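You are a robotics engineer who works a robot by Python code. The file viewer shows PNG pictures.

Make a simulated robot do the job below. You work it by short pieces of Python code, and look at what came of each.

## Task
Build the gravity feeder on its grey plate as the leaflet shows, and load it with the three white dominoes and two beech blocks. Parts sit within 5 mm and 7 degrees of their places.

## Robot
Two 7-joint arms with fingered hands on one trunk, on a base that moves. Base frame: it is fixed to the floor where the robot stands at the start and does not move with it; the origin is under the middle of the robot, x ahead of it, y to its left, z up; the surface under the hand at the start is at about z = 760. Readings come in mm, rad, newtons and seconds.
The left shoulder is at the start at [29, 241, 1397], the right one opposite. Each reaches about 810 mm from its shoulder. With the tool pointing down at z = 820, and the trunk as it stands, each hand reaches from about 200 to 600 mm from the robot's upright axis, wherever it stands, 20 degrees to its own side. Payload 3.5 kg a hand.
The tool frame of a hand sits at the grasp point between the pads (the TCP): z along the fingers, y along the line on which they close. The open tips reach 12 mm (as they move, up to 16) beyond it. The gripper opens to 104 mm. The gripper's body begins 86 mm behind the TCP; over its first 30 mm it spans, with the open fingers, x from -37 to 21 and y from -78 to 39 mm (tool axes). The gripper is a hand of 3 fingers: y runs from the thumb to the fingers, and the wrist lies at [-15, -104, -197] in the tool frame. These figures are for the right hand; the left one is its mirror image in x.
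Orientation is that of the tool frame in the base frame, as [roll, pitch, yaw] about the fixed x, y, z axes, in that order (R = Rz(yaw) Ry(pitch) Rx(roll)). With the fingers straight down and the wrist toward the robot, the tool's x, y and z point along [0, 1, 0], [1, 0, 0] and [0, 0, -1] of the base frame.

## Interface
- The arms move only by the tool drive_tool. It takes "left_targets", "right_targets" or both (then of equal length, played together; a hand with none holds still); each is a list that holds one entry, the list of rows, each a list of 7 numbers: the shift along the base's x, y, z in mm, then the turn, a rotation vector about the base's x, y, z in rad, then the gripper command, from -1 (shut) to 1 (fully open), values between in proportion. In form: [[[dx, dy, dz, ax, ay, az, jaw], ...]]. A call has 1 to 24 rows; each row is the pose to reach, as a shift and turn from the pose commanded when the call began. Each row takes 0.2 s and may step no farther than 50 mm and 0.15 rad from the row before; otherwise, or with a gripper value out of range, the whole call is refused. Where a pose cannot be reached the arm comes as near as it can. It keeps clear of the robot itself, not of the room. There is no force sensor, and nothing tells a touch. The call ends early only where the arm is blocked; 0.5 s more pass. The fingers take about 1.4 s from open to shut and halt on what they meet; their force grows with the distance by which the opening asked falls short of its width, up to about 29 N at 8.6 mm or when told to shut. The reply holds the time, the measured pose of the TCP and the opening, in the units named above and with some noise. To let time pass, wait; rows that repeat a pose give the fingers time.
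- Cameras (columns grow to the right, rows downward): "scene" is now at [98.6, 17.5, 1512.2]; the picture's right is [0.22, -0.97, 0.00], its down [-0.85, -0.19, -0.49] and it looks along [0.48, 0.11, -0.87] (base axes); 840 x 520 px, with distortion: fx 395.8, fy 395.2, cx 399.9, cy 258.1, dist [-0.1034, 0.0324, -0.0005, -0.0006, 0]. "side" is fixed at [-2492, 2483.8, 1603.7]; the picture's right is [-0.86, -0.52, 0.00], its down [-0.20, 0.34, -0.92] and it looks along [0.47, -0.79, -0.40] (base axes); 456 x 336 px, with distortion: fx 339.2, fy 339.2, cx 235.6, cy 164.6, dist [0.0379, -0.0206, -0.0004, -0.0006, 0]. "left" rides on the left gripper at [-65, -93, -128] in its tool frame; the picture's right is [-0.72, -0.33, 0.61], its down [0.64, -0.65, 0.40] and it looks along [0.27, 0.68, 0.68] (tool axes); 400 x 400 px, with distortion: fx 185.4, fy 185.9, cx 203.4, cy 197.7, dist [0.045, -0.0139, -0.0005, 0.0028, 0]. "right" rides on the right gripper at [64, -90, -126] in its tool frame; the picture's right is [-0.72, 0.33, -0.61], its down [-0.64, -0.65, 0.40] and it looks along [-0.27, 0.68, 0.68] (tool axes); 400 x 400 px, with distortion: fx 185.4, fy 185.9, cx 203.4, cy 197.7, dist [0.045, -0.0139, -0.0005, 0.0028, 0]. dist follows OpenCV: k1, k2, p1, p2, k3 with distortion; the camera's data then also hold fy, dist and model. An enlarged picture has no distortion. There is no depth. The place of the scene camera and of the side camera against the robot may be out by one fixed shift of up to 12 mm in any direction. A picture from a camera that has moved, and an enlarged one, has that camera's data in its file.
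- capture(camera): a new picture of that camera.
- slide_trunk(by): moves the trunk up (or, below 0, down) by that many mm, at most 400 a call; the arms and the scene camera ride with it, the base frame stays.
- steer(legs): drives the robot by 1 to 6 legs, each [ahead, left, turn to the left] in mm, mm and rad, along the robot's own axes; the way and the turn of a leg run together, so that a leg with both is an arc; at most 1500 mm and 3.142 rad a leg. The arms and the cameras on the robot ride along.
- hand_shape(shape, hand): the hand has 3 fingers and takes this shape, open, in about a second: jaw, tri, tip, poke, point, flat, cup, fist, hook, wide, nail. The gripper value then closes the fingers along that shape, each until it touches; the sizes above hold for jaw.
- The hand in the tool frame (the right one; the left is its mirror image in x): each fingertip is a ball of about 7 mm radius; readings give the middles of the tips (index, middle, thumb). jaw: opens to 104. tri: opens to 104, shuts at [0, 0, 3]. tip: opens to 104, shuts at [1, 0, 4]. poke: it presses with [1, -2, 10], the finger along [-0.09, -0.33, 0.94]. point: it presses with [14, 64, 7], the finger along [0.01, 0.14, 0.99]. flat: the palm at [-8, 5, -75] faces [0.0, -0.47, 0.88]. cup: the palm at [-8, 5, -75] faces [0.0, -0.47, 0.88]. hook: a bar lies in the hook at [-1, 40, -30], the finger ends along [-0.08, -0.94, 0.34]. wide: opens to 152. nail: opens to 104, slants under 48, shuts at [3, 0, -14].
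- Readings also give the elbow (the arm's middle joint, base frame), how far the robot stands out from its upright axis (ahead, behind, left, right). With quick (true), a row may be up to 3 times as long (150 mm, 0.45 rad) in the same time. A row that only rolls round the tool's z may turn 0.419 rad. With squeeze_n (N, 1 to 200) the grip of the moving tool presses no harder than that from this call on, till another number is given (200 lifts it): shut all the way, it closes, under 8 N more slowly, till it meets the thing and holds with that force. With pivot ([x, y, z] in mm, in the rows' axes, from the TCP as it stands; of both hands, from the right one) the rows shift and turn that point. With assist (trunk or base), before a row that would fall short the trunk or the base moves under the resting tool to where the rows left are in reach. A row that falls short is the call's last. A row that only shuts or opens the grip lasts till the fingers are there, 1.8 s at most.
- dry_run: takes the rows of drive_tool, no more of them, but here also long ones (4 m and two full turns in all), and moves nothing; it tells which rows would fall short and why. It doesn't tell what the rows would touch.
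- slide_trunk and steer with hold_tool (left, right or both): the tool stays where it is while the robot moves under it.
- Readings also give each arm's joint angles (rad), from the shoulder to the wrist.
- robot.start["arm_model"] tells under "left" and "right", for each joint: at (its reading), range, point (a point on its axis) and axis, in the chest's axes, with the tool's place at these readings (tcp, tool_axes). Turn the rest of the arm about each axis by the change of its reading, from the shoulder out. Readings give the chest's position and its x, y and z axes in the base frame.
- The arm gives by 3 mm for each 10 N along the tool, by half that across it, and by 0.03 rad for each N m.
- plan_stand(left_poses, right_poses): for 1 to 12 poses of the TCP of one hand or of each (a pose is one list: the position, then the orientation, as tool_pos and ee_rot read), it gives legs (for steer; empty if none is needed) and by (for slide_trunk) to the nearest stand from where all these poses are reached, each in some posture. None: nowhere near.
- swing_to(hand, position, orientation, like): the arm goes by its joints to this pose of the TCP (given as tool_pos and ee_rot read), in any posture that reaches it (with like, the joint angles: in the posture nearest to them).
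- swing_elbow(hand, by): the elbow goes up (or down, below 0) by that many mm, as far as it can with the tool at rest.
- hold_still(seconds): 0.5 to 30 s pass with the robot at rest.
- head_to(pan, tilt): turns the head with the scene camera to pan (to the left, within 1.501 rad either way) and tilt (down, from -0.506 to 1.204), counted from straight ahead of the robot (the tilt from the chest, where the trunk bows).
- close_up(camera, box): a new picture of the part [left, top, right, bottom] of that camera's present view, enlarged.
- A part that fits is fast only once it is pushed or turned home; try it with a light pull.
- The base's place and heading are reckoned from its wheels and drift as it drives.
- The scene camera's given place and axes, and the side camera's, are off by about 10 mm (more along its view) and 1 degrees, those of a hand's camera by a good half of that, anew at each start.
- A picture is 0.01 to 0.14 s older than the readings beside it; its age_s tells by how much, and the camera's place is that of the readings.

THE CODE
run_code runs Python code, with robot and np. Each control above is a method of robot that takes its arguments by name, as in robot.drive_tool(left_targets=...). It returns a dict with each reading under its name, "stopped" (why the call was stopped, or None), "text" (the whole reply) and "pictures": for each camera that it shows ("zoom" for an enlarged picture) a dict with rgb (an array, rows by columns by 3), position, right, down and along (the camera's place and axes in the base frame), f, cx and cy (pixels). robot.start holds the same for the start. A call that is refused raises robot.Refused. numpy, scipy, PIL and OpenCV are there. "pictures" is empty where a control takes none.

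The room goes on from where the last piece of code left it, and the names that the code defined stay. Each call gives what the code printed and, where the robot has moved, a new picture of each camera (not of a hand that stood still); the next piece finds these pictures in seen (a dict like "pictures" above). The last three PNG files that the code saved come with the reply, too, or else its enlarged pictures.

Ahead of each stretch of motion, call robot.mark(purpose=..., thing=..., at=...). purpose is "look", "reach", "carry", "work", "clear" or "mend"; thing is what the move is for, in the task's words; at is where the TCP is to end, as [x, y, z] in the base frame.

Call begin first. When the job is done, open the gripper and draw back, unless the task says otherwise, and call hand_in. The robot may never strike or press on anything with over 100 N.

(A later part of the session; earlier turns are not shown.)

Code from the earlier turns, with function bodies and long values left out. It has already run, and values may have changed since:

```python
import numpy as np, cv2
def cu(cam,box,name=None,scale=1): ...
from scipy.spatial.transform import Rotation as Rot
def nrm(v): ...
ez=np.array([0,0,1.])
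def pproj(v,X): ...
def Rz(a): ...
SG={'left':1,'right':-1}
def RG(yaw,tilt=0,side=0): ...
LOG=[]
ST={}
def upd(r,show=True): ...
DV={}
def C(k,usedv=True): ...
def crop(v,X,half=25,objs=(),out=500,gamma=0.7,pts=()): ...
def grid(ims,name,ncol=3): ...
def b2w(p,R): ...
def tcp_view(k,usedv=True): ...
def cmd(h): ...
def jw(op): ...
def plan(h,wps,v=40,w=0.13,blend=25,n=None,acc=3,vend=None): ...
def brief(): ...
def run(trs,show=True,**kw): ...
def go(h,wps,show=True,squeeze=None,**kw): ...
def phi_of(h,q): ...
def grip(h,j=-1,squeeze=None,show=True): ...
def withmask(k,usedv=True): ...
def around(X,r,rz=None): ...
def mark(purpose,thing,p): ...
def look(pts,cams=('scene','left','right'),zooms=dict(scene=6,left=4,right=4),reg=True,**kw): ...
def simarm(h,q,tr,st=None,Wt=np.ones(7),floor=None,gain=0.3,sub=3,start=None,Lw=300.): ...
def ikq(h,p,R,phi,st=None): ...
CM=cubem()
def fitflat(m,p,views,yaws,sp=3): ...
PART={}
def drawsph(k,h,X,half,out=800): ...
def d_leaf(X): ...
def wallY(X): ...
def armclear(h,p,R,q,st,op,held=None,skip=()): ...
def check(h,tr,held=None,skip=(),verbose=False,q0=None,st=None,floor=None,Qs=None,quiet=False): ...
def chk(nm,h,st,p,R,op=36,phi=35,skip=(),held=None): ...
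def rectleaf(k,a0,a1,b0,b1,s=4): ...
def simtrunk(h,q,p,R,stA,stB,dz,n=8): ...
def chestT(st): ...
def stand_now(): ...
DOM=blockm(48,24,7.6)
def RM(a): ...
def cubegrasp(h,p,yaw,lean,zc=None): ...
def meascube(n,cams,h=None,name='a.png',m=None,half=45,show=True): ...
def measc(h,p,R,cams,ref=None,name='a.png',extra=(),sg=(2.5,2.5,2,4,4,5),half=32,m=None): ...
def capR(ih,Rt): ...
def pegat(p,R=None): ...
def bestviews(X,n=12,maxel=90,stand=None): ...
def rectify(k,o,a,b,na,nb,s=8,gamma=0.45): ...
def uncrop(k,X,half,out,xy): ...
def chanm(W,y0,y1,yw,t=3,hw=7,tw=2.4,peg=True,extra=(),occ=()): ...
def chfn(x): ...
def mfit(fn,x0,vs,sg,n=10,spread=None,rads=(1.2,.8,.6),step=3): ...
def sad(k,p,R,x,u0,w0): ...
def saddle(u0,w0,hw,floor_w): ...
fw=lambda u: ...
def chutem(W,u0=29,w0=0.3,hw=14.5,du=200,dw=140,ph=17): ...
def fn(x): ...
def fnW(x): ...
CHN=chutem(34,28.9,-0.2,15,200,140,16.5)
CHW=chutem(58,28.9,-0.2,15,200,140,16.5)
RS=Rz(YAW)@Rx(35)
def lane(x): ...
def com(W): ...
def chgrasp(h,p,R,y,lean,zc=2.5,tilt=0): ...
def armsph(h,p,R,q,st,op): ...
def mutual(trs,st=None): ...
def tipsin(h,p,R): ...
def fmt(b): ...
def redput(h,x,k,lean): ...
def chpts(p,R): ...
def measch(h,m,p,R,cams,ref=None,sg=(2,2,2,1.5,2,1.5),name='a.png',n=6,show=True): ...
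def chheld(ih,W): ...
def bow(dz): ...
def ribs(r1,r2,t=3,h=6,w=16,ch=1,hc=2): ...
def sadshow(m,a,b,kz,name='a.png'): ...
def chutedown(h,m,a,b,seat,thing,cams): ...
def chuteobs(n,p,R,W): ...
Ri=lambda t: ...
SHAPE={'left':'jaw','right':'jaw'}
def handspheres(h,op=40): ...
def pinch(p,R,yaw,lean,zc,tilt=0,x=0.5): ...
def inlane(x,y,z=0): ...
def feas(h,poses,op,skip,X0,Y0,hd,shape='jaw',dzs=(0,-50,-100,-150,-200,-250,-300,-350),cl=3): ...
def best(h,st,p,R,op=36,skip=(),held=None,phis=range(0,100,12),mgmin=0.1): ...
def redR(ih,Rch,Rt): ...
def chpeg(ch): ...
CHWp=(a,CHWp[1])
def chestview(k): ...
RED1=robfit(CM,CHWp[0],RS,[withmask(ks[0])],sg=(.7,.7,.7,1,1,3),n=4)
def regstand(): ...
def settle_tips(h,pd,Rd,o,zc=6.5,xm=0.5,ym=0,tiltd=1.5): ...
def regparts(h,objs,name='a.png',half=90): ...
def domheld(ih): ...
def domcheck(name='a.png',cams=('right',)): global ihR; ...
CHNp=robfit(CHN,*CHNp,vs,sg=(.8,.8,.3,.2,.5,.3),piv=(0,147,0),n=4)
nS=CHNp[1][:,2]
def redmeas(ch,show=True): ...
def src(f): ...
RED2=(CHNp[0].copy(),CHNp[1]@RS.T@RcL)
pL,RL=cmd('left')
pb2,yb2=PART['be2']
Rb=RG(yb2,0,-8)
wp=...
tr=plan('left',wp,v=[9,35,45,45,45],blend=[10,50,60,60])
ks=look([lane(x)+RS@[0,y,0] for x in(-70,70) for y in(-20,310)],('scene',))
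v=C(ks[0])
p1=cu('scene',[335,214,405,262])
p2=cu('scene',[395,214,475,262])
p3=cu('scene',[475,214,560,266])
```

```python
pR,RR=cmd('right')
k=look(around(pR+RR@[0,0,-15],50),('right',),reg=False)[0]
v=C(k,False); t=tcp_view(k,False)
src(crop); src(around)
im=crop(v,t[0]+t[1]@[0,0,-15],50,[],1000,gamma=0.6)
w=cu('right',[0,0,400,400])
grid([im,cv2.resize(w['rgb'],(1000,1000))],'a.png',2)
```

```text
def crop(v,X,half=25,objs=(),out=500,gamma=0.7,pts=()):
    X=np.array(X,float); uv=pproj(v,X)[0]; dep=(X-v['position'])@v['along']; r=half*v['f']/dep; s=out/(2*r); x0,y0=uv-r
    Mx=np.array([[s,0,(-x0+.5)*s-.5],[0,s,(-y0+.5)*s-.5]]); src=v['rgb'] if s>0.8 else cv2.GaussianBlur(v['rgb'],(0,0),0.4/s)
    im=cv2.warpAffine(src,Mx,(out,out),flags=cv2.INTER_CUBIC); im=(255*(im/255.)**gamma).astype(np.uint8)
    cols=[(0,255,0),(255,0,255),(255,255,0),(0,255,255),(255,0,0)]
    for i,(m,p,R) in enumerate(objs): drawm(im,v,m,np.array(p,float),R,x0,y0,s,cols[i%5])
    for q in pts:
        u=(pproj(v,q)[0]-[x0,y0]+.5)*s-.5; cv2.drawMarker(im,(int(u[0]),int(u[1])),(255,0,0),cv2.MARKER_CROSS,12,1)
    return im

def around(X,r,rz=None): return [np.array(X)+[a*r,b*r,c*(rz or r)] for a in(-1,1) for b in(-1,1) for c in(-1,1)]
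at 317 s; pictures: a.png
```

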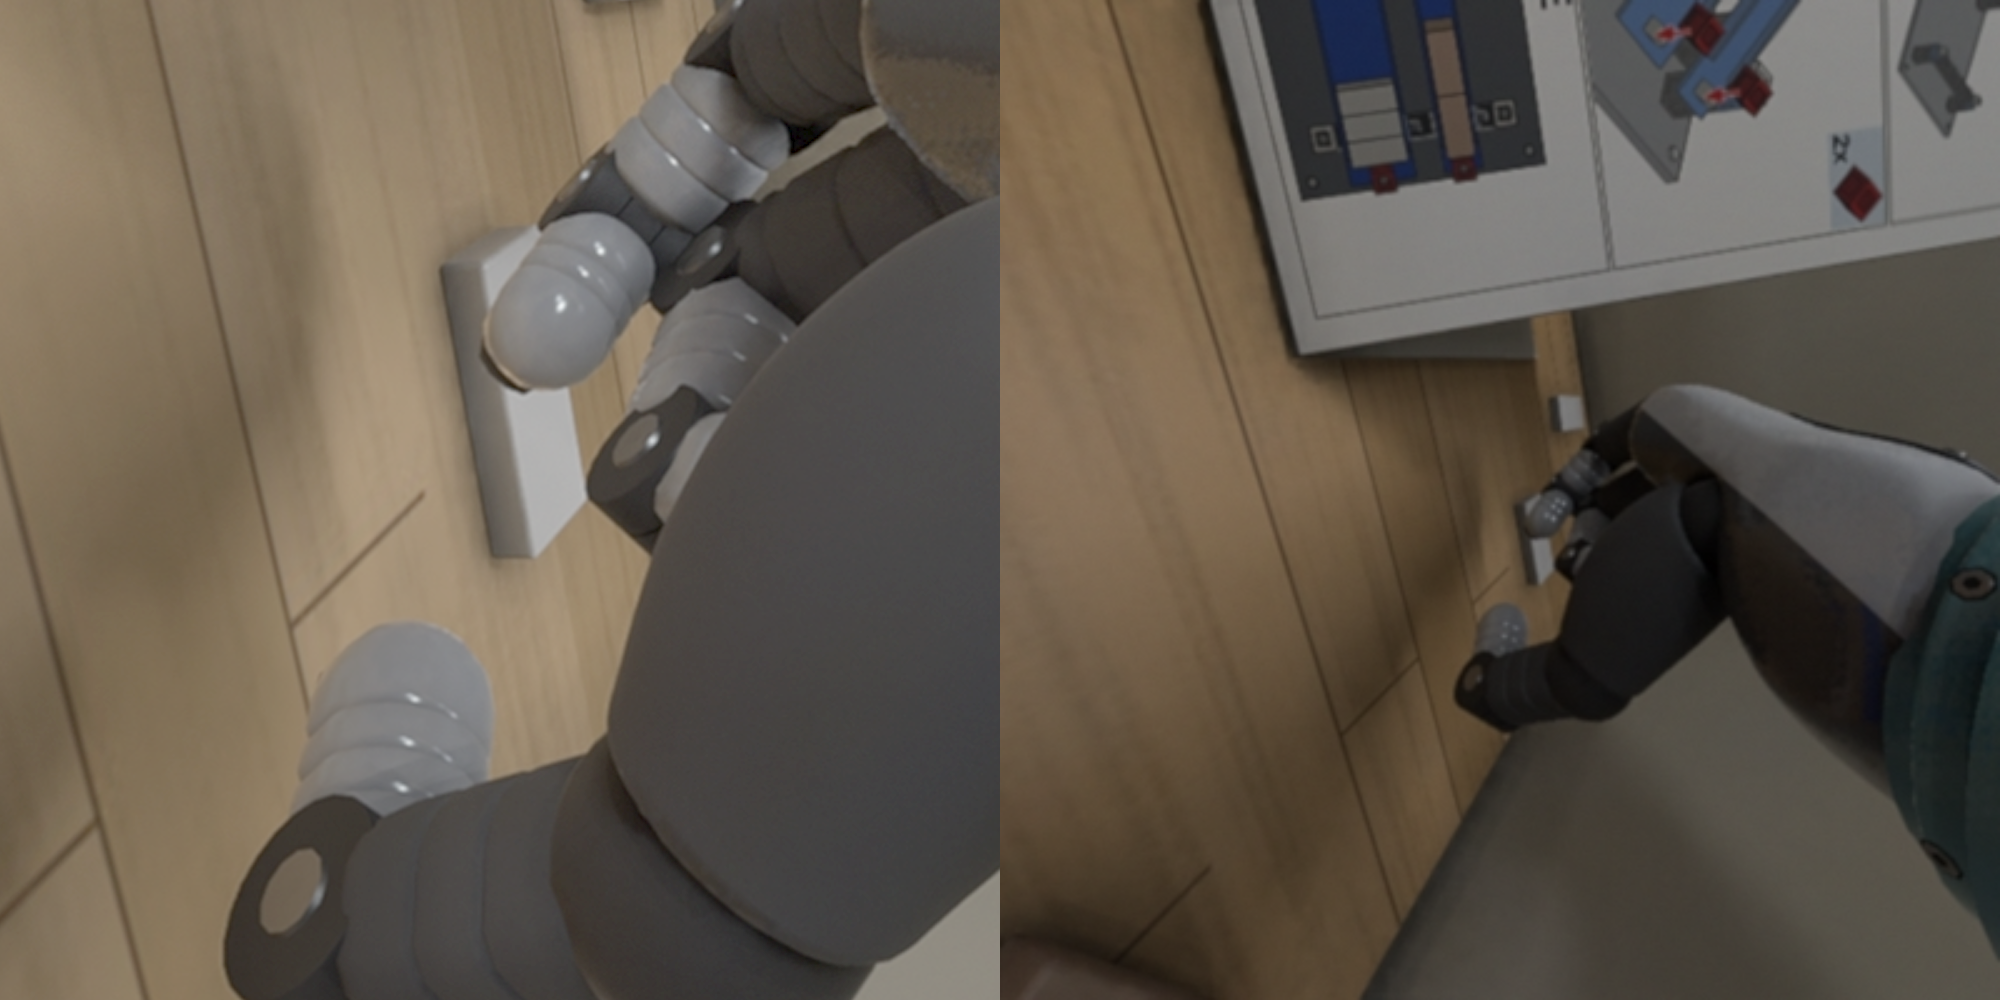

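```python
t=tcp_view(k,False); ft=np.array(ST['right_fingertips'])
def ring(v,X,r,n=24):
    d=nrm(X-v['position']); a_=nrm(np.cross(d,ez)); b_=np.cross(d,a_); return [X+r*(np.cos(u)*a_+np.sin(u)*b_) for u in np.linspace(0,2*np.pi,n,endpoint=False)]
ims=[]
for i,r in((0,7),(2,8)):
    X=t[0]+t[1]@ft[i]; kk=look(around(X,18),('right',),reg=False)[0]; vv=C(kk,False)
    ims.append(crop(vv,X,18,[],800,gamma=0.55,pts=[X,X+t[1]@[0,0,r],X+t[1]@[0,-np.sign(ft[i][1])*r,0]]+ring(vv,X,r,8)))
pl,Rl=cmd('left'); fl=np.array(ST['left_fingertips'])
kk=look(around(pl,50),('scene',),reg=False)[0]; ims.append(crop(C(kk,False),pl+Rl@[0,0,-10],50,[],800,gamma=0.55))
kk=look(around(pR,60),('scene',),reg=False)[0]; ims.append(crop(C(kk,False),pR+RR@[0,0,-20],55,[],800,gamma=0.55))
grid(ims,'a.png',2)
```

```text
at 317 s; pictures: a.png
```

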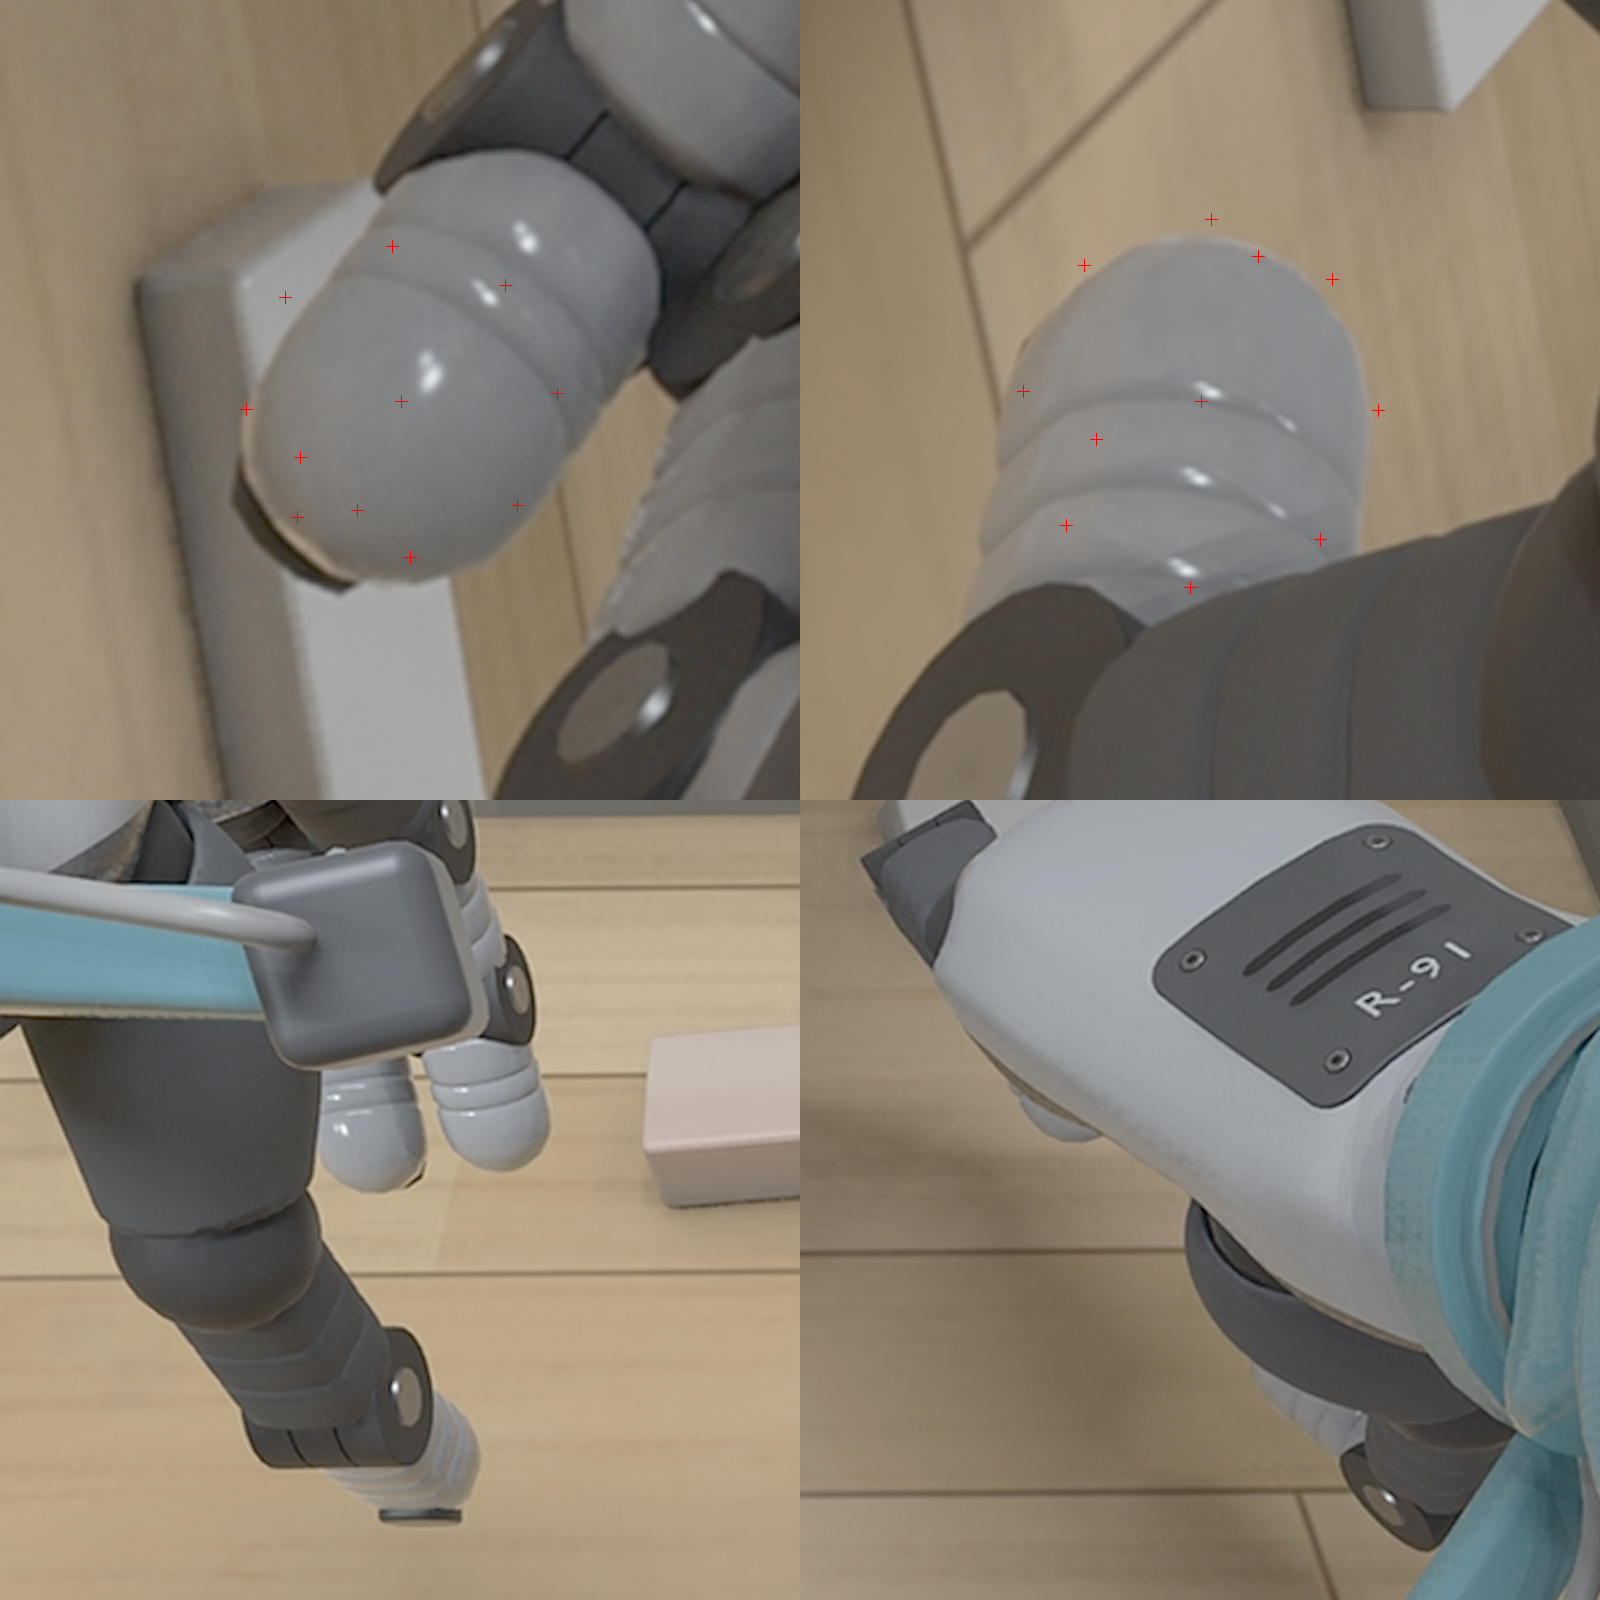

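```python
ims=[]; KK={}
for i,r in((0,7),(1,7),(2,8)):
    X=pl+Rl@fl[i]; kk=look(around(X,22),('left',),reg=False)[0]; vv=C(kk,False); tl=tcp_view(kk,False); X=tl[0]+tl[1]@fl[i]; KK['l%d'%i]=(vv,X)
    if i!=1: ims.append(crop(vv,X,24,[],800,gamma=0.5,pts=[X,X+tl[1]@[0,0,r],X+tl[1]@[0,-np.sign(fl[i][1])*r,0]]))
pm_,Rm_=b2w(np.array(ST['left_tool_pos']),Rot.from_euler('xyz',ST['left_ee_rot']).as_matrix())
for i,r in((0,7),(2,8)):
    X=pm_+Rm_@fl[i]; kk=look(around(X,22),('scene',))[0]; vv=C(kk); KK['s%d'%i]=(vv,X)
    ims.append(crop(vv,X,24,[],800,gamma=0.5,pts=[X,X+Rm_@[0,0,r],X+Rm_@[0,-np.sign(fl[i][1])*r,0]]))
grid(ims,'a.png',2)
```

```text
at 317 s; pictures: a.png
```

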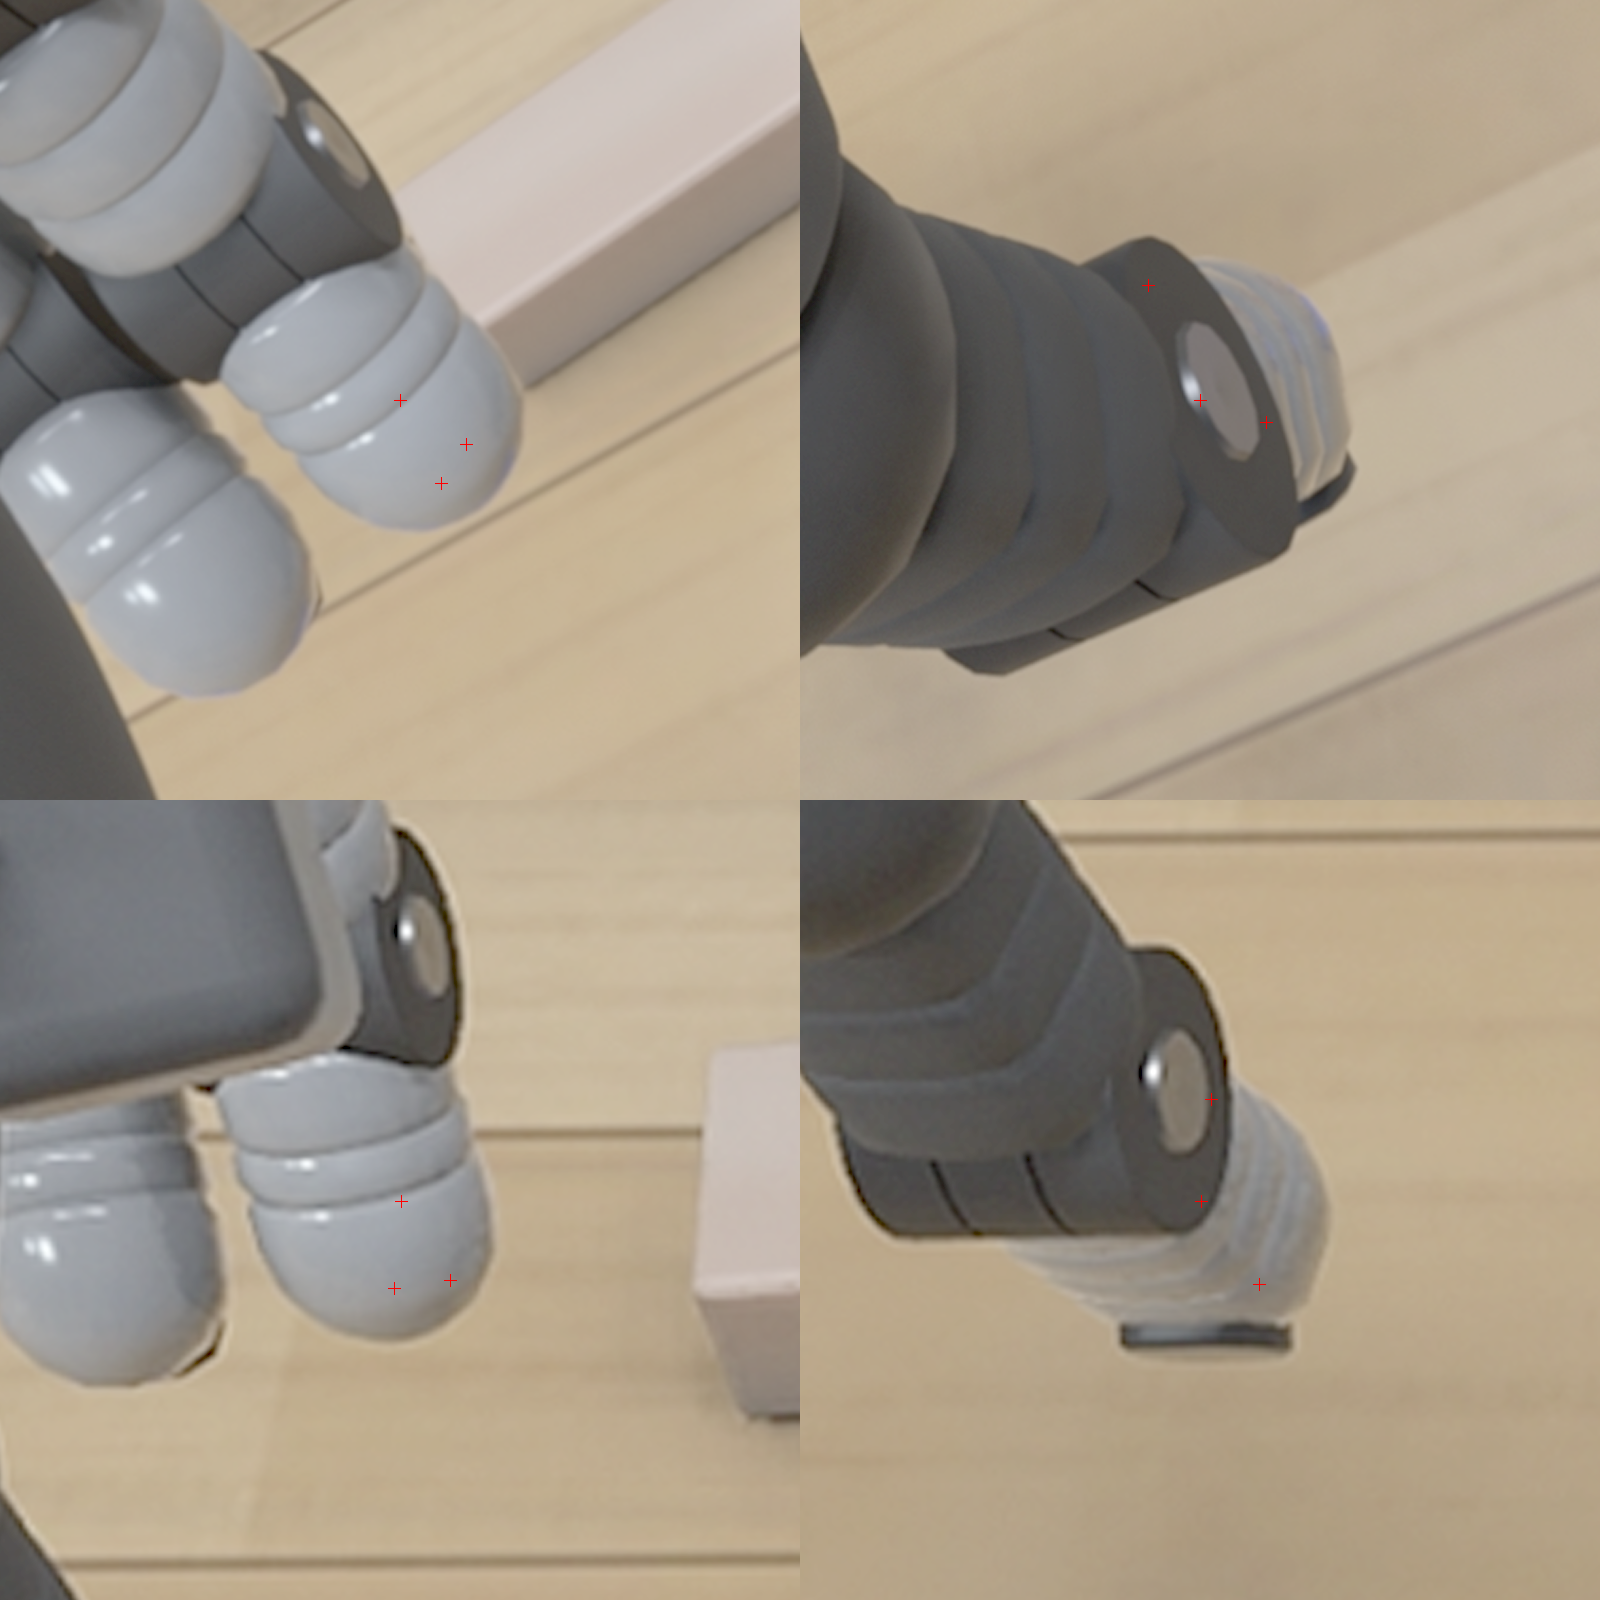

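```python
def croppix(v,X,half,out,u):
    uv=pproj(v,X)[0]; dep=(X-v['position'])@v['along']; r=half*v['f']/dep; s=out/(2*r); q=uv-r+np.array(u,float)/s
    d=v['along']+v['right']*(q[0]-v['cx'])/v['f']+v['down']*(q[1]-v['cy'])/v['f']; return v['position'],nrm(d)
def tri2(rays):
    A=sum(np.eye(3)-np.outer(d,d) for o,d in rays); b=sum((np.eye(3)-np.outer(d,d))@o for o,d in rays); X=np.linalg.solve(A,b)
    return X,[round(np.linalg.norm(np.cross(X-o,d)),2) for o,d in rays]
def rel(key,half,u,Rt):
    v,X=KK[key]; o,d=croppix(v,X,half,800,u); return Rt.T@(o-X),Rt.T@d
print('thumb nail corner',tri2([rel('l2',24,(555,467),tl[1]),rel('s2',24,(492,537),Rm_)]))
print('thumb IP cap',tri2([rel('l2',24,(418,390),tl[1]),rel('s2',24,(378,292),Rm_)]))
print('index DIP cap',tri2([rel('l0',24,(335,143),tl[1]),rel('s0',24,(425,145),Rm_)]))
print('index ball',tri2([rel('l0',24,(408,416),tl[1]),rel('s0',24,(378,425),Rm_)]))
print(rel('l2',24,(400,400),tl[1])[1],rel('s2',24,(400,400),Rm_)[1])
```

```text
thumb nail corner (array([-3.79, -5.87,  6.85]), [np.float64(0.62), np.float64(0.62)])
thumb IP cap (array([ -8.4 ,  -8.49, -18.35]), [np.float64(0.7), np.float64(0.7)])
index DIP cap (array([-11.77,  -3.66, -22.9 ]), [np.float64(0.1), np.float64(0.1)])
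index ball (array([-1.3 , -5.72, -4.35]), [np.float64(0.56), np.float64(0.56)])
[0.37 0.38 0.85] [0.36 0.63 0.68]
at 317 s; pictures: none, as the robot has not moved
```

```python
kk=look(around(pR,60),('scene',))[0]; vs_=C(kk); t=tcp_view(k,False)
pm_,Rm_=b2w(np.array(ST['right_tool_pos']),Rot.from_euler('xyz',ST['right_ee_rot']).as_matrix())
o1,d1=croppix(v if False else C(k,False),t[0]+t[1]@[0,0,-15],50,1000,(293,890))
o2,d2=croppix(C(kk,False),pR+RR@[0,0,-20],55,800,(580,703))
r1=(t[1].T@(o1-t[0]),t[1].T@d1); r2=(Rm_.T@(o2-pm_),Rm_.T@d2); print(tri2([r1,r2]),r1[1],r2[1])
for x in(8,10,12): s=(x-r1[0][0])/r1[1][0]; print(r1[0]+s*r1[1])
o1,d1=croppix(C(k,False),t[0]+t[1]@[0,0,-15],50,1000,(573,186)); r1=(t[1].T@(o1-t[0]),t[1].T@d1)
for x in(9,11,13): s=(x-r1[0][0])/r1[1][0]; print('idx',r1[0]+s*r1[1])
```

```text
(array([  8.11, -47.73, -20.84]), [np.float64(0.55), np.float64(0.55)]) [-0.43  0.39  0.82] [-0.2   0.21  0.96]
[  8.   -48.37 -21.28]
[ 10.   -50.17 -25.09]
[ 12.   -51.97 -28.9 ]
idx [  9.    36.71 -20.54]
idx [ 11.    32.05 -24.44]
idx [ 13.    27.4  -28.35]
at 317 s; pictures: 4688_zoom.png, 4689_zoom.png
```

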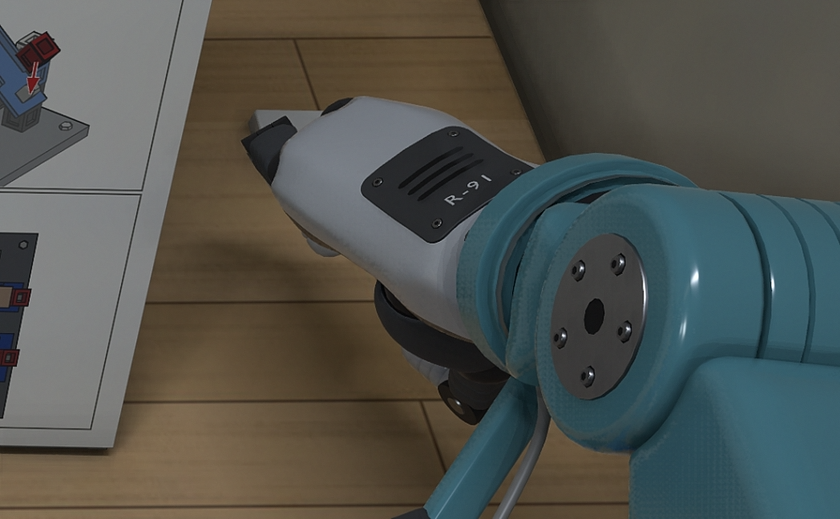

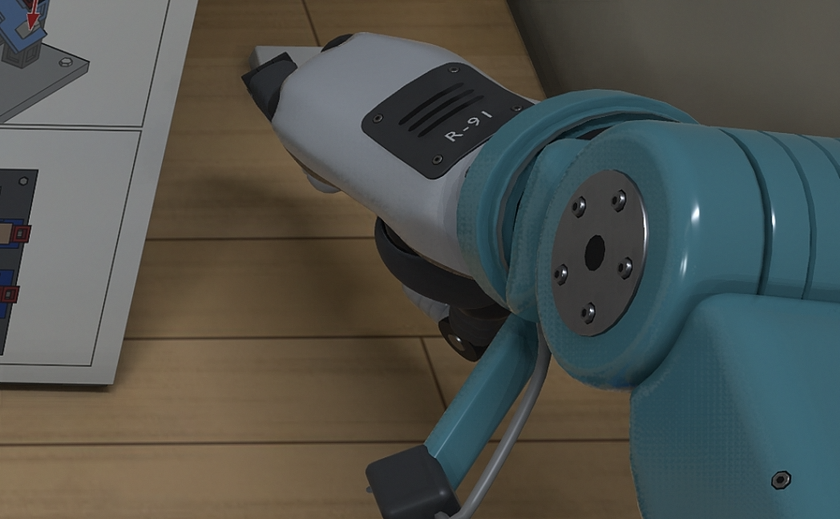

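```python
_hs0=globals().get('_hs0',handspheres)
def handspheres(h,op=40):
    if SHAPE[h]!='nail': return _hs0(h,op)
    s=-SG[h]; a=op/2
    L=[((68,-100,-134),16),((74,-110,-144),20),((45,-90,-140),10),((40,-112,-160),10),((-15,-104,-197),56),((-15,-71,-153),40),((-10,-45,-125),33),((-8,-15,-104),29),((-8,12,-92),26),((-5,-50,-74),20)]
    L+=[((2.3,a+7.5,-14.1),7.5),((2,a+17,-16.5),8),((1,a+27,-19),9),((3,a*0.7+38,-43),10),((4,a*0.3+36,-65),12),((-14,40,-50),16),((-14,32,-65),13),((-9,-4,-47),8),((-10,18,-42),10)]
    L+=[((1.3,-a-7.5,-15.3),8.5),((0,-a-19,-18),9),((-1,-a-30.5,-21),10),((-2,-a*0.7-36,-38),11),((-2,-38-a*0.4,-52),17)]
    return np.array([(q[0]*s,q[1],q[2]) for q,r in L],float),np.array([r for q,r in L],float)
NM=np.array([1.8,0,-14.7])
def npinch(p,R,yaw,lean,zc,tilt=0):
    Rt=R@RG(yaw,tilt,lean); return np.array(p,float)+R@[0,0,zc]-Rt@NM,Rt
st0=stand_now(); pd2,yd2=PART['dom2']
g2,Rg2=npinch(pd2,np.eye(3),yd2,0,8.5); print(g2)
for dz in (-180,-200,-220,-240):
    st=st0[:3]+(dz,); print(dz)
    for h in('left','right'):
        q=simtrunk(h,np.array(ST[h+'_joint angles']),*cmd(h),st0,st,0); print('  ',h,round(phi_of(h,q)),q.round(2),{k:round(v,2) for k,v in armclear(h,*cmd(h),q,st,40).items() if v<45})
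    for phi in (5,15,25): chk('pick%d'%phi,'right',st,g2,Rg2,36,phi,skip=('dom2',))
    for y in(75,):
        pp,RP=npinch(CHWp[0]+CHWp[1]@[0,y,0],CHWp[1],90,0,10)
        for phi in (15,30,45): chk('put%d'%phi,'right',st,pp,RP,36,phi)
```

```text
[ 743.29 -318.09  753.58]
-180
   left 65 [ 0.99  0.71 -0.96  1.59  0.66 -1.14  0.92] {'mg': np.float64(0.87)}
   right 18 [ 0.34  0.32  0.07  1.53  0.26 -0.96 -0.65] {'mg': np.float64(0.73), 'leaf': np.float64(30.7), 'table': np.float64(36.9)}
pick5      NONE d=585
pick15     NONE d=585
pick25     NONE d=585
put15      [-0.    0.22 -0.26  2.04  1.35 -1.36 -1.18] {'mg': np.float64(0.47), 'NR': 28, 'lobeam': 15, 'capNR': 27, 'N_f': 44, 'N_w-1': 39, 'W_f': 1, 'W_w-1': 17, 'W_w1': 16, 'W_p': 11, 'redW': 7}
put30      [ 0.07  0.42 -0.43  2.04  1.46 -1.13 -1.14] {'mg': np.float64(0.47), 'NR': 28, 'lobeam': 15, 'capNR': 27, 'N_f': 44, 'N_w-1': 39, 'W_f': 1, 'W_w-1': 17, 'W_w1': 16, 'W_p': 11, 'redW': 7}
put45      [ 0.2   0.6  -0.64  2.04  1.57 -0.9  -1.12] {'mg': np.float64(0.47), 'wall': 42, 'NR': 28, 'lobeam': 15, 'capNR': 27, 'N_f': 44, 'N_w-1': 39, 'W_f': 1, 'W_w-1': 17, 'W_w1': 16, 'W_p': 11, 'redW': 7}
-200
   left 64 [ 1.02  0.73 -0.95  1.65  0.68 -1.2   0.92] {'mg': np.float64(0.81)}
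   right 18 [ 0.35  0.34  0.08  1.61  0.27 -1.04 -0.63] {'mg': np.float64(0.74), 'leaf': np.float64(30.7), 'table': np.float64(36.9)}
pick5      [ 0.94  0.31  0.12  0.59  0.37 -0.83 -0.4 ] {'reach': 10, 'mg': np.float64(0.56), 'wall': 24, 'leaf': 32, 'table': 0}
pick15     [ 0.94  0.36 -0.05  0.59  0.49 -0.81 -0.34] {'reach': 10, 'mg': np.float64(0.56), 'wall': 24, 'leaf': 32, 'table': 0}
pick25     [ 0.94  0.41 -0.22  0.59  0.61 -0.78 -0.28] {'reach': 10, 'mg': np.float64(0.56), 'wall': 24, 'leaf': 32, 'table': 0}
put15      [ 0.01  0.22 -0.25  2.12  1.34 -1.38 -1.1 ] {'mg': np.float64(0.39), 'NR': 28, 'lobeam': 15, 'capNR': 27, 'N_f': 44, 'N_w-1': 39, 'W_f': 1, 'W_w-1': 17, 'W_w1': 16, 'W_p': 11, 'redW': 7}
put30      [ 0.09  0.43 -0.42  2.12  1.44 -1.15 -1.06] {'mg': np.float64(0.39), 'NR': 28, 'lobeam': 15, 'capNR': 27, 'N_f': 44, 'N_w-1': 39, 'W_f': 1, 'W_w-1': 17, 'W_w1': 16, 'W_p': 11, 'redW': 7}
put45      [ 0.21  0.62 -0.63  2.12  1.54 -0.91 -1.04] {'mg': np.float64(0.39), 'wall': 38, 'NR': 28, 'lobeam': 15, 'capNR': 27, 'N_f': 44, 'N_w-1': 39, 'W_f': 1, 'W_w-1': 17, 'W_w1': 16, 'W_p': 11, 'redW': 7}
-220
   left 64 [ 1.06  0.74 -0.93  1.7   0.7  -1.25  0.93] {'mg': np.float64(0.76)}
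   right 18 [ 0.36  0.35  0.09  1.69  0.28 -1.11 -0.62] {'mg': np.float64(0.75), 'leaf': np.float64(30.7), 'table': np.float64(36.9)}
pick5      [ 0.89  0.31  0.14  0.78  0.34 -0.95 -0.36] {'reach': 23, 'mg': np.float64(0.71), 'wall': 24, 'leaf': 32, 'table': 0}
pick15     [ 0.88  0.38 -0.02  0.78  0.46 -0.92 -0.28] {'reach': 23, 'mg': np.float64(0.75), 'wall': 24, 'leaf': 32, 'table': 0}
pick25     [ 0.89  0.44 -0.19  0.78  0.57 -0.89 -0.2 ] {'reach': 23, 'mg': np.float64(0.75), 'wall': 24, 'leaf': 32, 'table': 0}
put15      [ 0.03  0.22 -0.25  2.19  1.33 -1.4  -1.03] {'mg': np.float64(0.32), 'NR': 28, 'lobeam': 15, 'capNR': 27, 'N_f': 44, 'N_w-1': 39, 'W_f': 1, 'W_w-1': 17, 'W_w1': 16, 'W_p': 11, 'redW': 7}
put30      [ 0.11  0.43 -0.41  2.19  1.42 -1.16 -0.98] {'mg': np.float64(0.32), 'NR': 28, 'lobeam': 15, 'capNR': 27, 'N_f': 44, 'N_w-1': 39, 'W_f': 1, 'W_w-1': 17, 'W_w1': 16, 'W_p': 11, 'redW': 7}
put45      [ 0.23  0.63 -0.61  2.19  1.51 -0.92 -0.95] {'mg': np.float64(0.32), 'wall': 34, 'NR': 28, 'lobeam': 15, 'capNR': 27, 'N_f': 44, 'N_w-1': 39, 'W_f': 1, 'W_w-1': 17, 'W_w1': 16, 'W_p': 11, 'redW': 7}
-240
   left 63 [ 1.1   0.76 -0.91  1.75  0.73 -1.31  0.94] {'mg': np.float64(0.7)}
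   right 18 [ 0.37  0.37  0.1   1.76  0.29 -1.18 -0.61] {'mg': np.float64(0.75), 'leaf': np.float64(30.7), 'table': np.float64(36.9)}
pick5      [ 0.86  0.32  0.15  0.93  0.33 -1.05 -0.32] {'reach': 37, 'mg': np.float64(0.72), 'wall': 24, 'leaf': 32, 'table': 0}
pick15     [ 0.86  0.39 -0.    0.93  0.44 -1.02 -0.23] {'reach': 37, 'mg': np.float64(0.79), 'wall': 24, 'leaf': 32, 'table': 0}
pick25     [ 0.86  0.47 -0.16  0.93  0.55 -0.98 -0.15] {'reach': 37, 'mg': np.float64(0.87), 'wall': 24, 'leaf': 32, 'table': 0}
put15      [ 0.06  0.22 -0.24  2.27  1.32 -1.42 -0.95] {'mg': np.float64(0.25), 'NR': 28, 'lobeam': 15, 'capNR': 27, 'N_f': 44, 'N_w-1': 39, 'W_f': 1, 'W_w-1': 17, 'W_w1': 16, 'W_p': 11, 'redW': 7}
put30      [ 0.13  0.44 -0.4   2.27  1.4  -1.18 -0.9 ] {'mg': np.float64(0.25), 'NR': 28, 'lobeam': 15, 'capNR': 27, 'N_f': 44, 'N_w-1': 39, 'W_f': 1, 'W_w-1': 17, 'W_w1': 16, 'W_p': 11, 'redW': 7}
put45      [ 0.26  0.64 -0.59  2.27  1.48 -0.94 -0.86] {'mg': np.float64(0.25), 'wall': 31, 'NR': 28, 'lobeam': 15, 'capNR': 27, 'N_f': 44, 'N_w-1': 39, 'W_f': 1, 'W_w-1': 17, 'W_w1': 16, 'W_p': 11, 'redW': 7}
at 317 s; pictures: none, as the robot has not moved
```

```python
mark('reach','white domino',g2)
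upd(robot.slide_trunk(by=-113,hold_tool='both'),False); brief(); print(stand_now(),[round(phi_of(h,ST[h+'_joint angles'])) for h in('left','right')])
tr=plan('right',[(g2+[0,0,24],Rg2,jw(34))],v=30)
check('right',tr,skip=('dom2',))
for phi in (25,35,45,55):
    check('right',tr,skip=('dom2',),Qs=np.array([ikq('right',p,R,phi) for p,R,j in tr]))
```

```text
left cmd [690. 325. 890.] err [-0.84  0.92  1.3 ] [ 0.04 -0.03  0.12] w 39.0 tips [[-6.3, 28.8, 4.1], [10.9, 26.8, 4.0], [0.8, -28.5, 2.8]] q [ 1.05  0.75 -0.94  1.68  0.7  -1.23  0.93] elb [ 363.  526. 1049.]
right cmd [ 650. -298.  793.] err [ 0.39 -0.    0.5 ] [ 0.04 -0.2  -0.08] w 35.2 tips [[2.3, 25.4, -14.1], [-8.8, -4.0, -47.0], [1.3, -25.1, -15.3]] q [ 0.35  0.34  0.09  1.67  0.27 -1.08 -0.62] elb [ 245. -243.  907.]
t 319.1 chest [ 141.44   99.78 1184.  ] stopped None
(90.2, 100.0, -0.28, -213.0) [65, 18]
8 rows, end phi 0 q [ 0.9   0.28  0.21  0.83  0.28 -1.01 -0.37] {'reach': (27.02, 7), 'mg': (0.68, 5), 'wall': (23.7, 7), 'leaf': (32.99, 0), 'table': (24.4, 7)}
8 rows, end phi 25 q [ 0.89  0.45 -0.18  0.83  0.56 -0.94 -0.18] {'reach': (27.02, 7), 'mg': (0.8, 7), 'wall': (23.72, 7), 'leaf': (32.99, 0), 'table': (24.4, 7)}
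8 rows, end phi 35 q [ 0.91  0.51 -0.35  0.83  0.67 -0.9  -0.1 ] {'reach': (27.02, 7), 'mg': (0.8, 7), 'wall': (23.71, 7), 'leaf': (32.99, 0), 'table': (24.4, 7)}
8 rows, end phi 45 q [ 0.95  0.58 -0.53  0.83  0.78 -0.85 -0.03] {'reach': (27.02, 7), 'mg': (0.8, 7), 'wall': (15.58, 0), 'leaf': (32.99, 0), 'table': (24.4, 7)}
8 rows, end phi 55 q [ 0.99  0.63 -0.72  0.83  0.9  -0.79  0.04] {'reach': (27.02, 7), 'mg': (0.8, 7), 'wall': (-7.46, 0), 'leaf': (32.99, 0), 'table': (24.4, 7)}
at 319 s; pictures: scene, side
```

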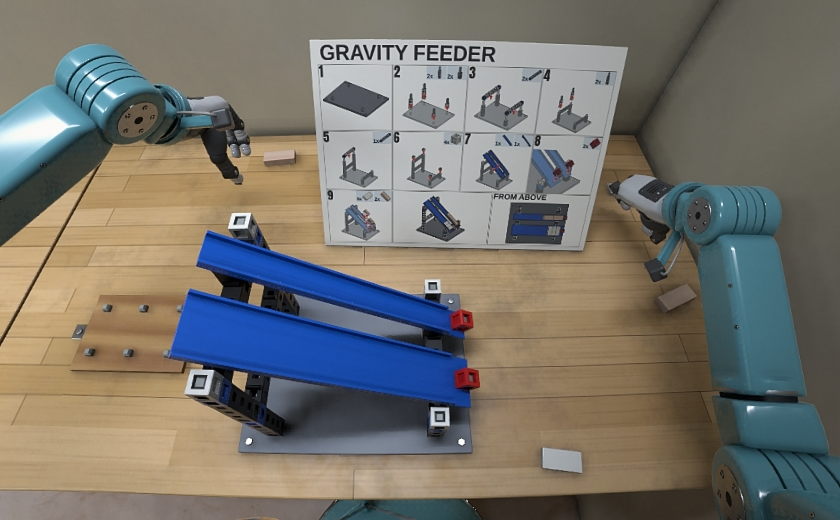

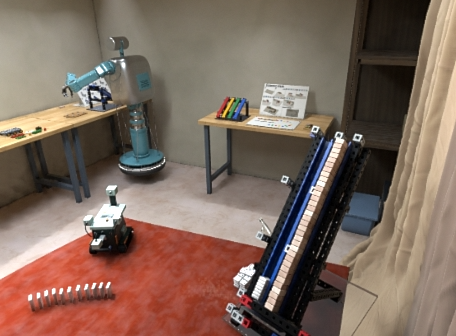

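```python
mark('reach','white domino',g2)
go('right',[(g2+[-25,3,26],RG(2,0,-4)),(g2+[0,0,16],Rg2,jw(34))],v=[28,15],blend=12)
print(phi_of('right',ST['right_joint angles']))
k=look(around(pd2,50,20),('right',))[0]; v=withmask(k)
print(k in DV, tcp_view(k)[0]-cmd('right')[0])
pf,yf=fitflat(DOM,pd2,[v],[yd2],sp=2); print(pf,yf); o=tipsin('right',pf,Rz(yf))
grid([crop(v,pf+[0,0,10],50,[(DOM,pf,Rz(yf))],1000,gamma=0.55)],'a.png',1)
```

```text
left cmd [690. 325. 890.] err [-0.48  0.57  0.  ] [ 0.04 -0.03  0.  ] w 39.0 tips [[-6.3, 28.8, 4.1], [10.9, 26.8, 4.0], [0.8, -28.5, 2.8]] q [ 1.05  0.74 -0.94  1.68  0.7  -1.23  0.93] elb [ 358.  527. 1048.]
right cmd [ 743.29 -318.09  769.58] err [-0.52  1.51  0.42] [-0.06  0.04 -0.03] w 35.2 tips [[2.3, 25.4, -14.1], [-8.8, -4.0, -47.0], [1.3, -25.1, -15.3]] q [ 0.89  0.28  0.21  0.81  0.28 -0.99 -0.38] elb [ 376. -234.  986.]
t 321.2 chest [ 141.24   99.81 1184.  ] stopped None
0.9024507451641087
pnp rw413 41 [ 0.02 -0.33  0.25 -0.02  0.   -0.06] sd [0.27 0.36 0.41] med 0.41
True [ 0.08 -0.51 -1.23]
[ 743.44 -316.15  759.78] -1.3151717287181455
tips in part [[25.4, -0.4, 22.7], [-4.1, -11.0, 55.6], [-25.1, -0.8, 23.9]]
at 321 s; pictures: scene, right, side, a.png
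```

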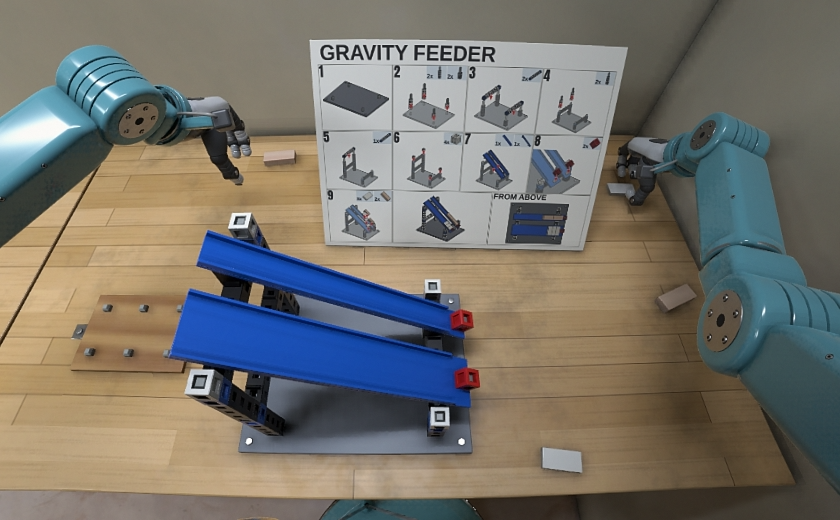

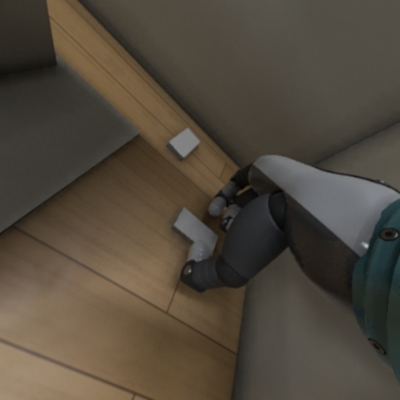

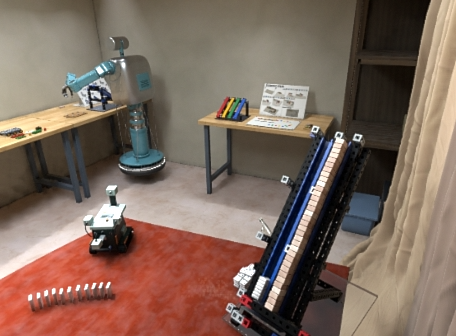

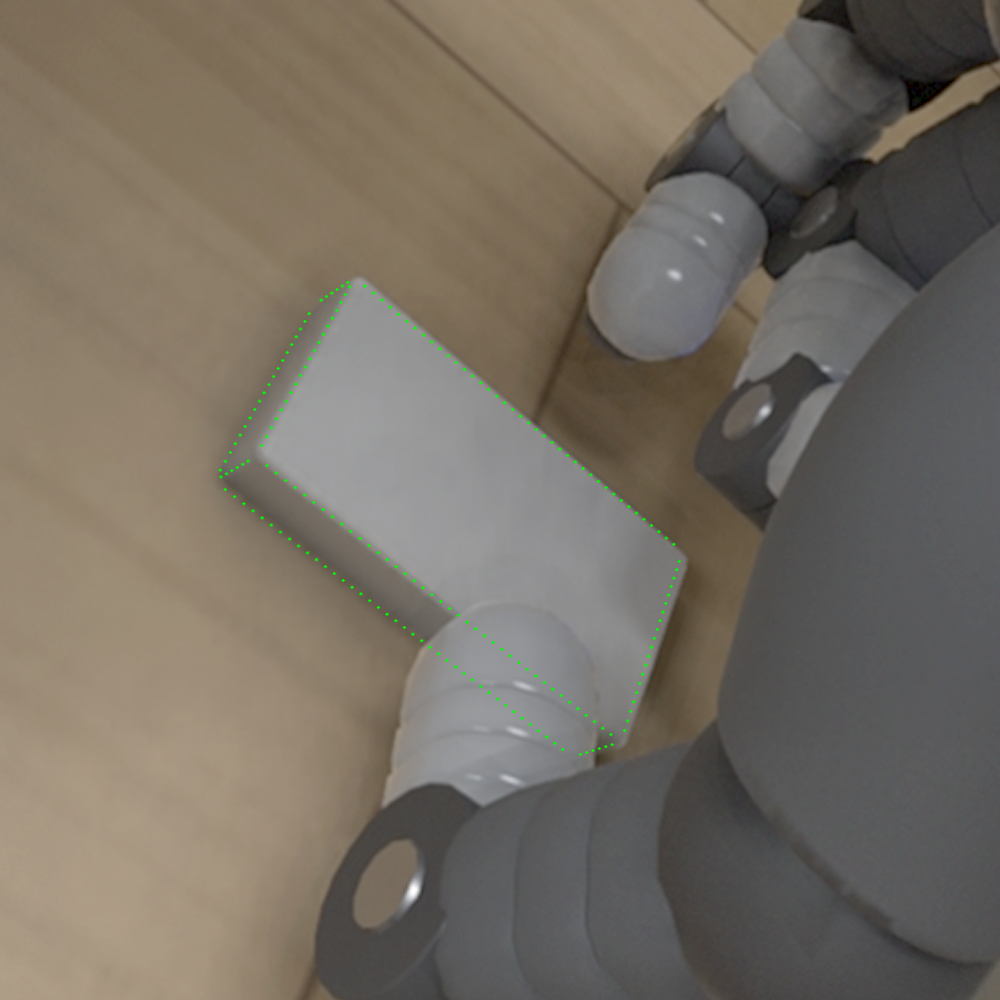

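```python
PART['dom2']=(pf,yf); pd2,yd2=pf,yf
p,R=cmd('right'); g2=p+[0,0.6,-15.8]
mark('reach','white domino',g2)
go('right',[(g2,R)],v=5,acc=2)
k=regparts('right',[(DOM,pd2,Rz(yd2))],half=45); o=tipsin('right',pd2,Rz(yd2))
ks=look(around(pd2,50,20),('scene',),reg=False)
grid([crop(C(k),pd2+[0,0,8],40,[(DOM,pd2,Rz(yd2))],850,gamma=0.55),crop(C(ks[0],False),pd2+[0,0,8],50,[],850,gamma=0.55)],'a.png',2)
```

```text
left cmd [690. 325. 890.] err [-0.48  0.57  0.1 ] [ 0.04 -0.03  0.  ] w 39.0 tips [[-6.3, 28.8, 4.1], [10.9, 26.8, 4.0], [0.8, -28.5, 2.8]] q [ 1.05  0.74 -0.94  1.68  0.7  -1.23  0.93] elb [ 358.  527. 1048.]
right cmd [ 743.29 -317.49  753.78] err [-0.47 -0.3  -0.48] [-0.12 -0.03  0.08] w 35.2 tips [[2.2, 24.3, -14.0], [-8.8, -4.0, -47.0], [1.3, -25.1, -15.3]] q [ 0.9   0.28  0.2   0.73  0.29 -0.92 -0.4 ] elb [ 379. -231.  991.]
t 322.5 chest [ 141.24   99.81 1184.  ] stopped None
reg 83 [ 0.45 -0.66 -1.45] tcp-cmd [ 2.12 -0.5  -2.52]
tips in part [[26.3, 0.2, 5.6], [-2.3, -10.4, 38.5], [-23.1, -0.2, 6.7]]
at 322 s; pictures: scene, right, side, a.png
```

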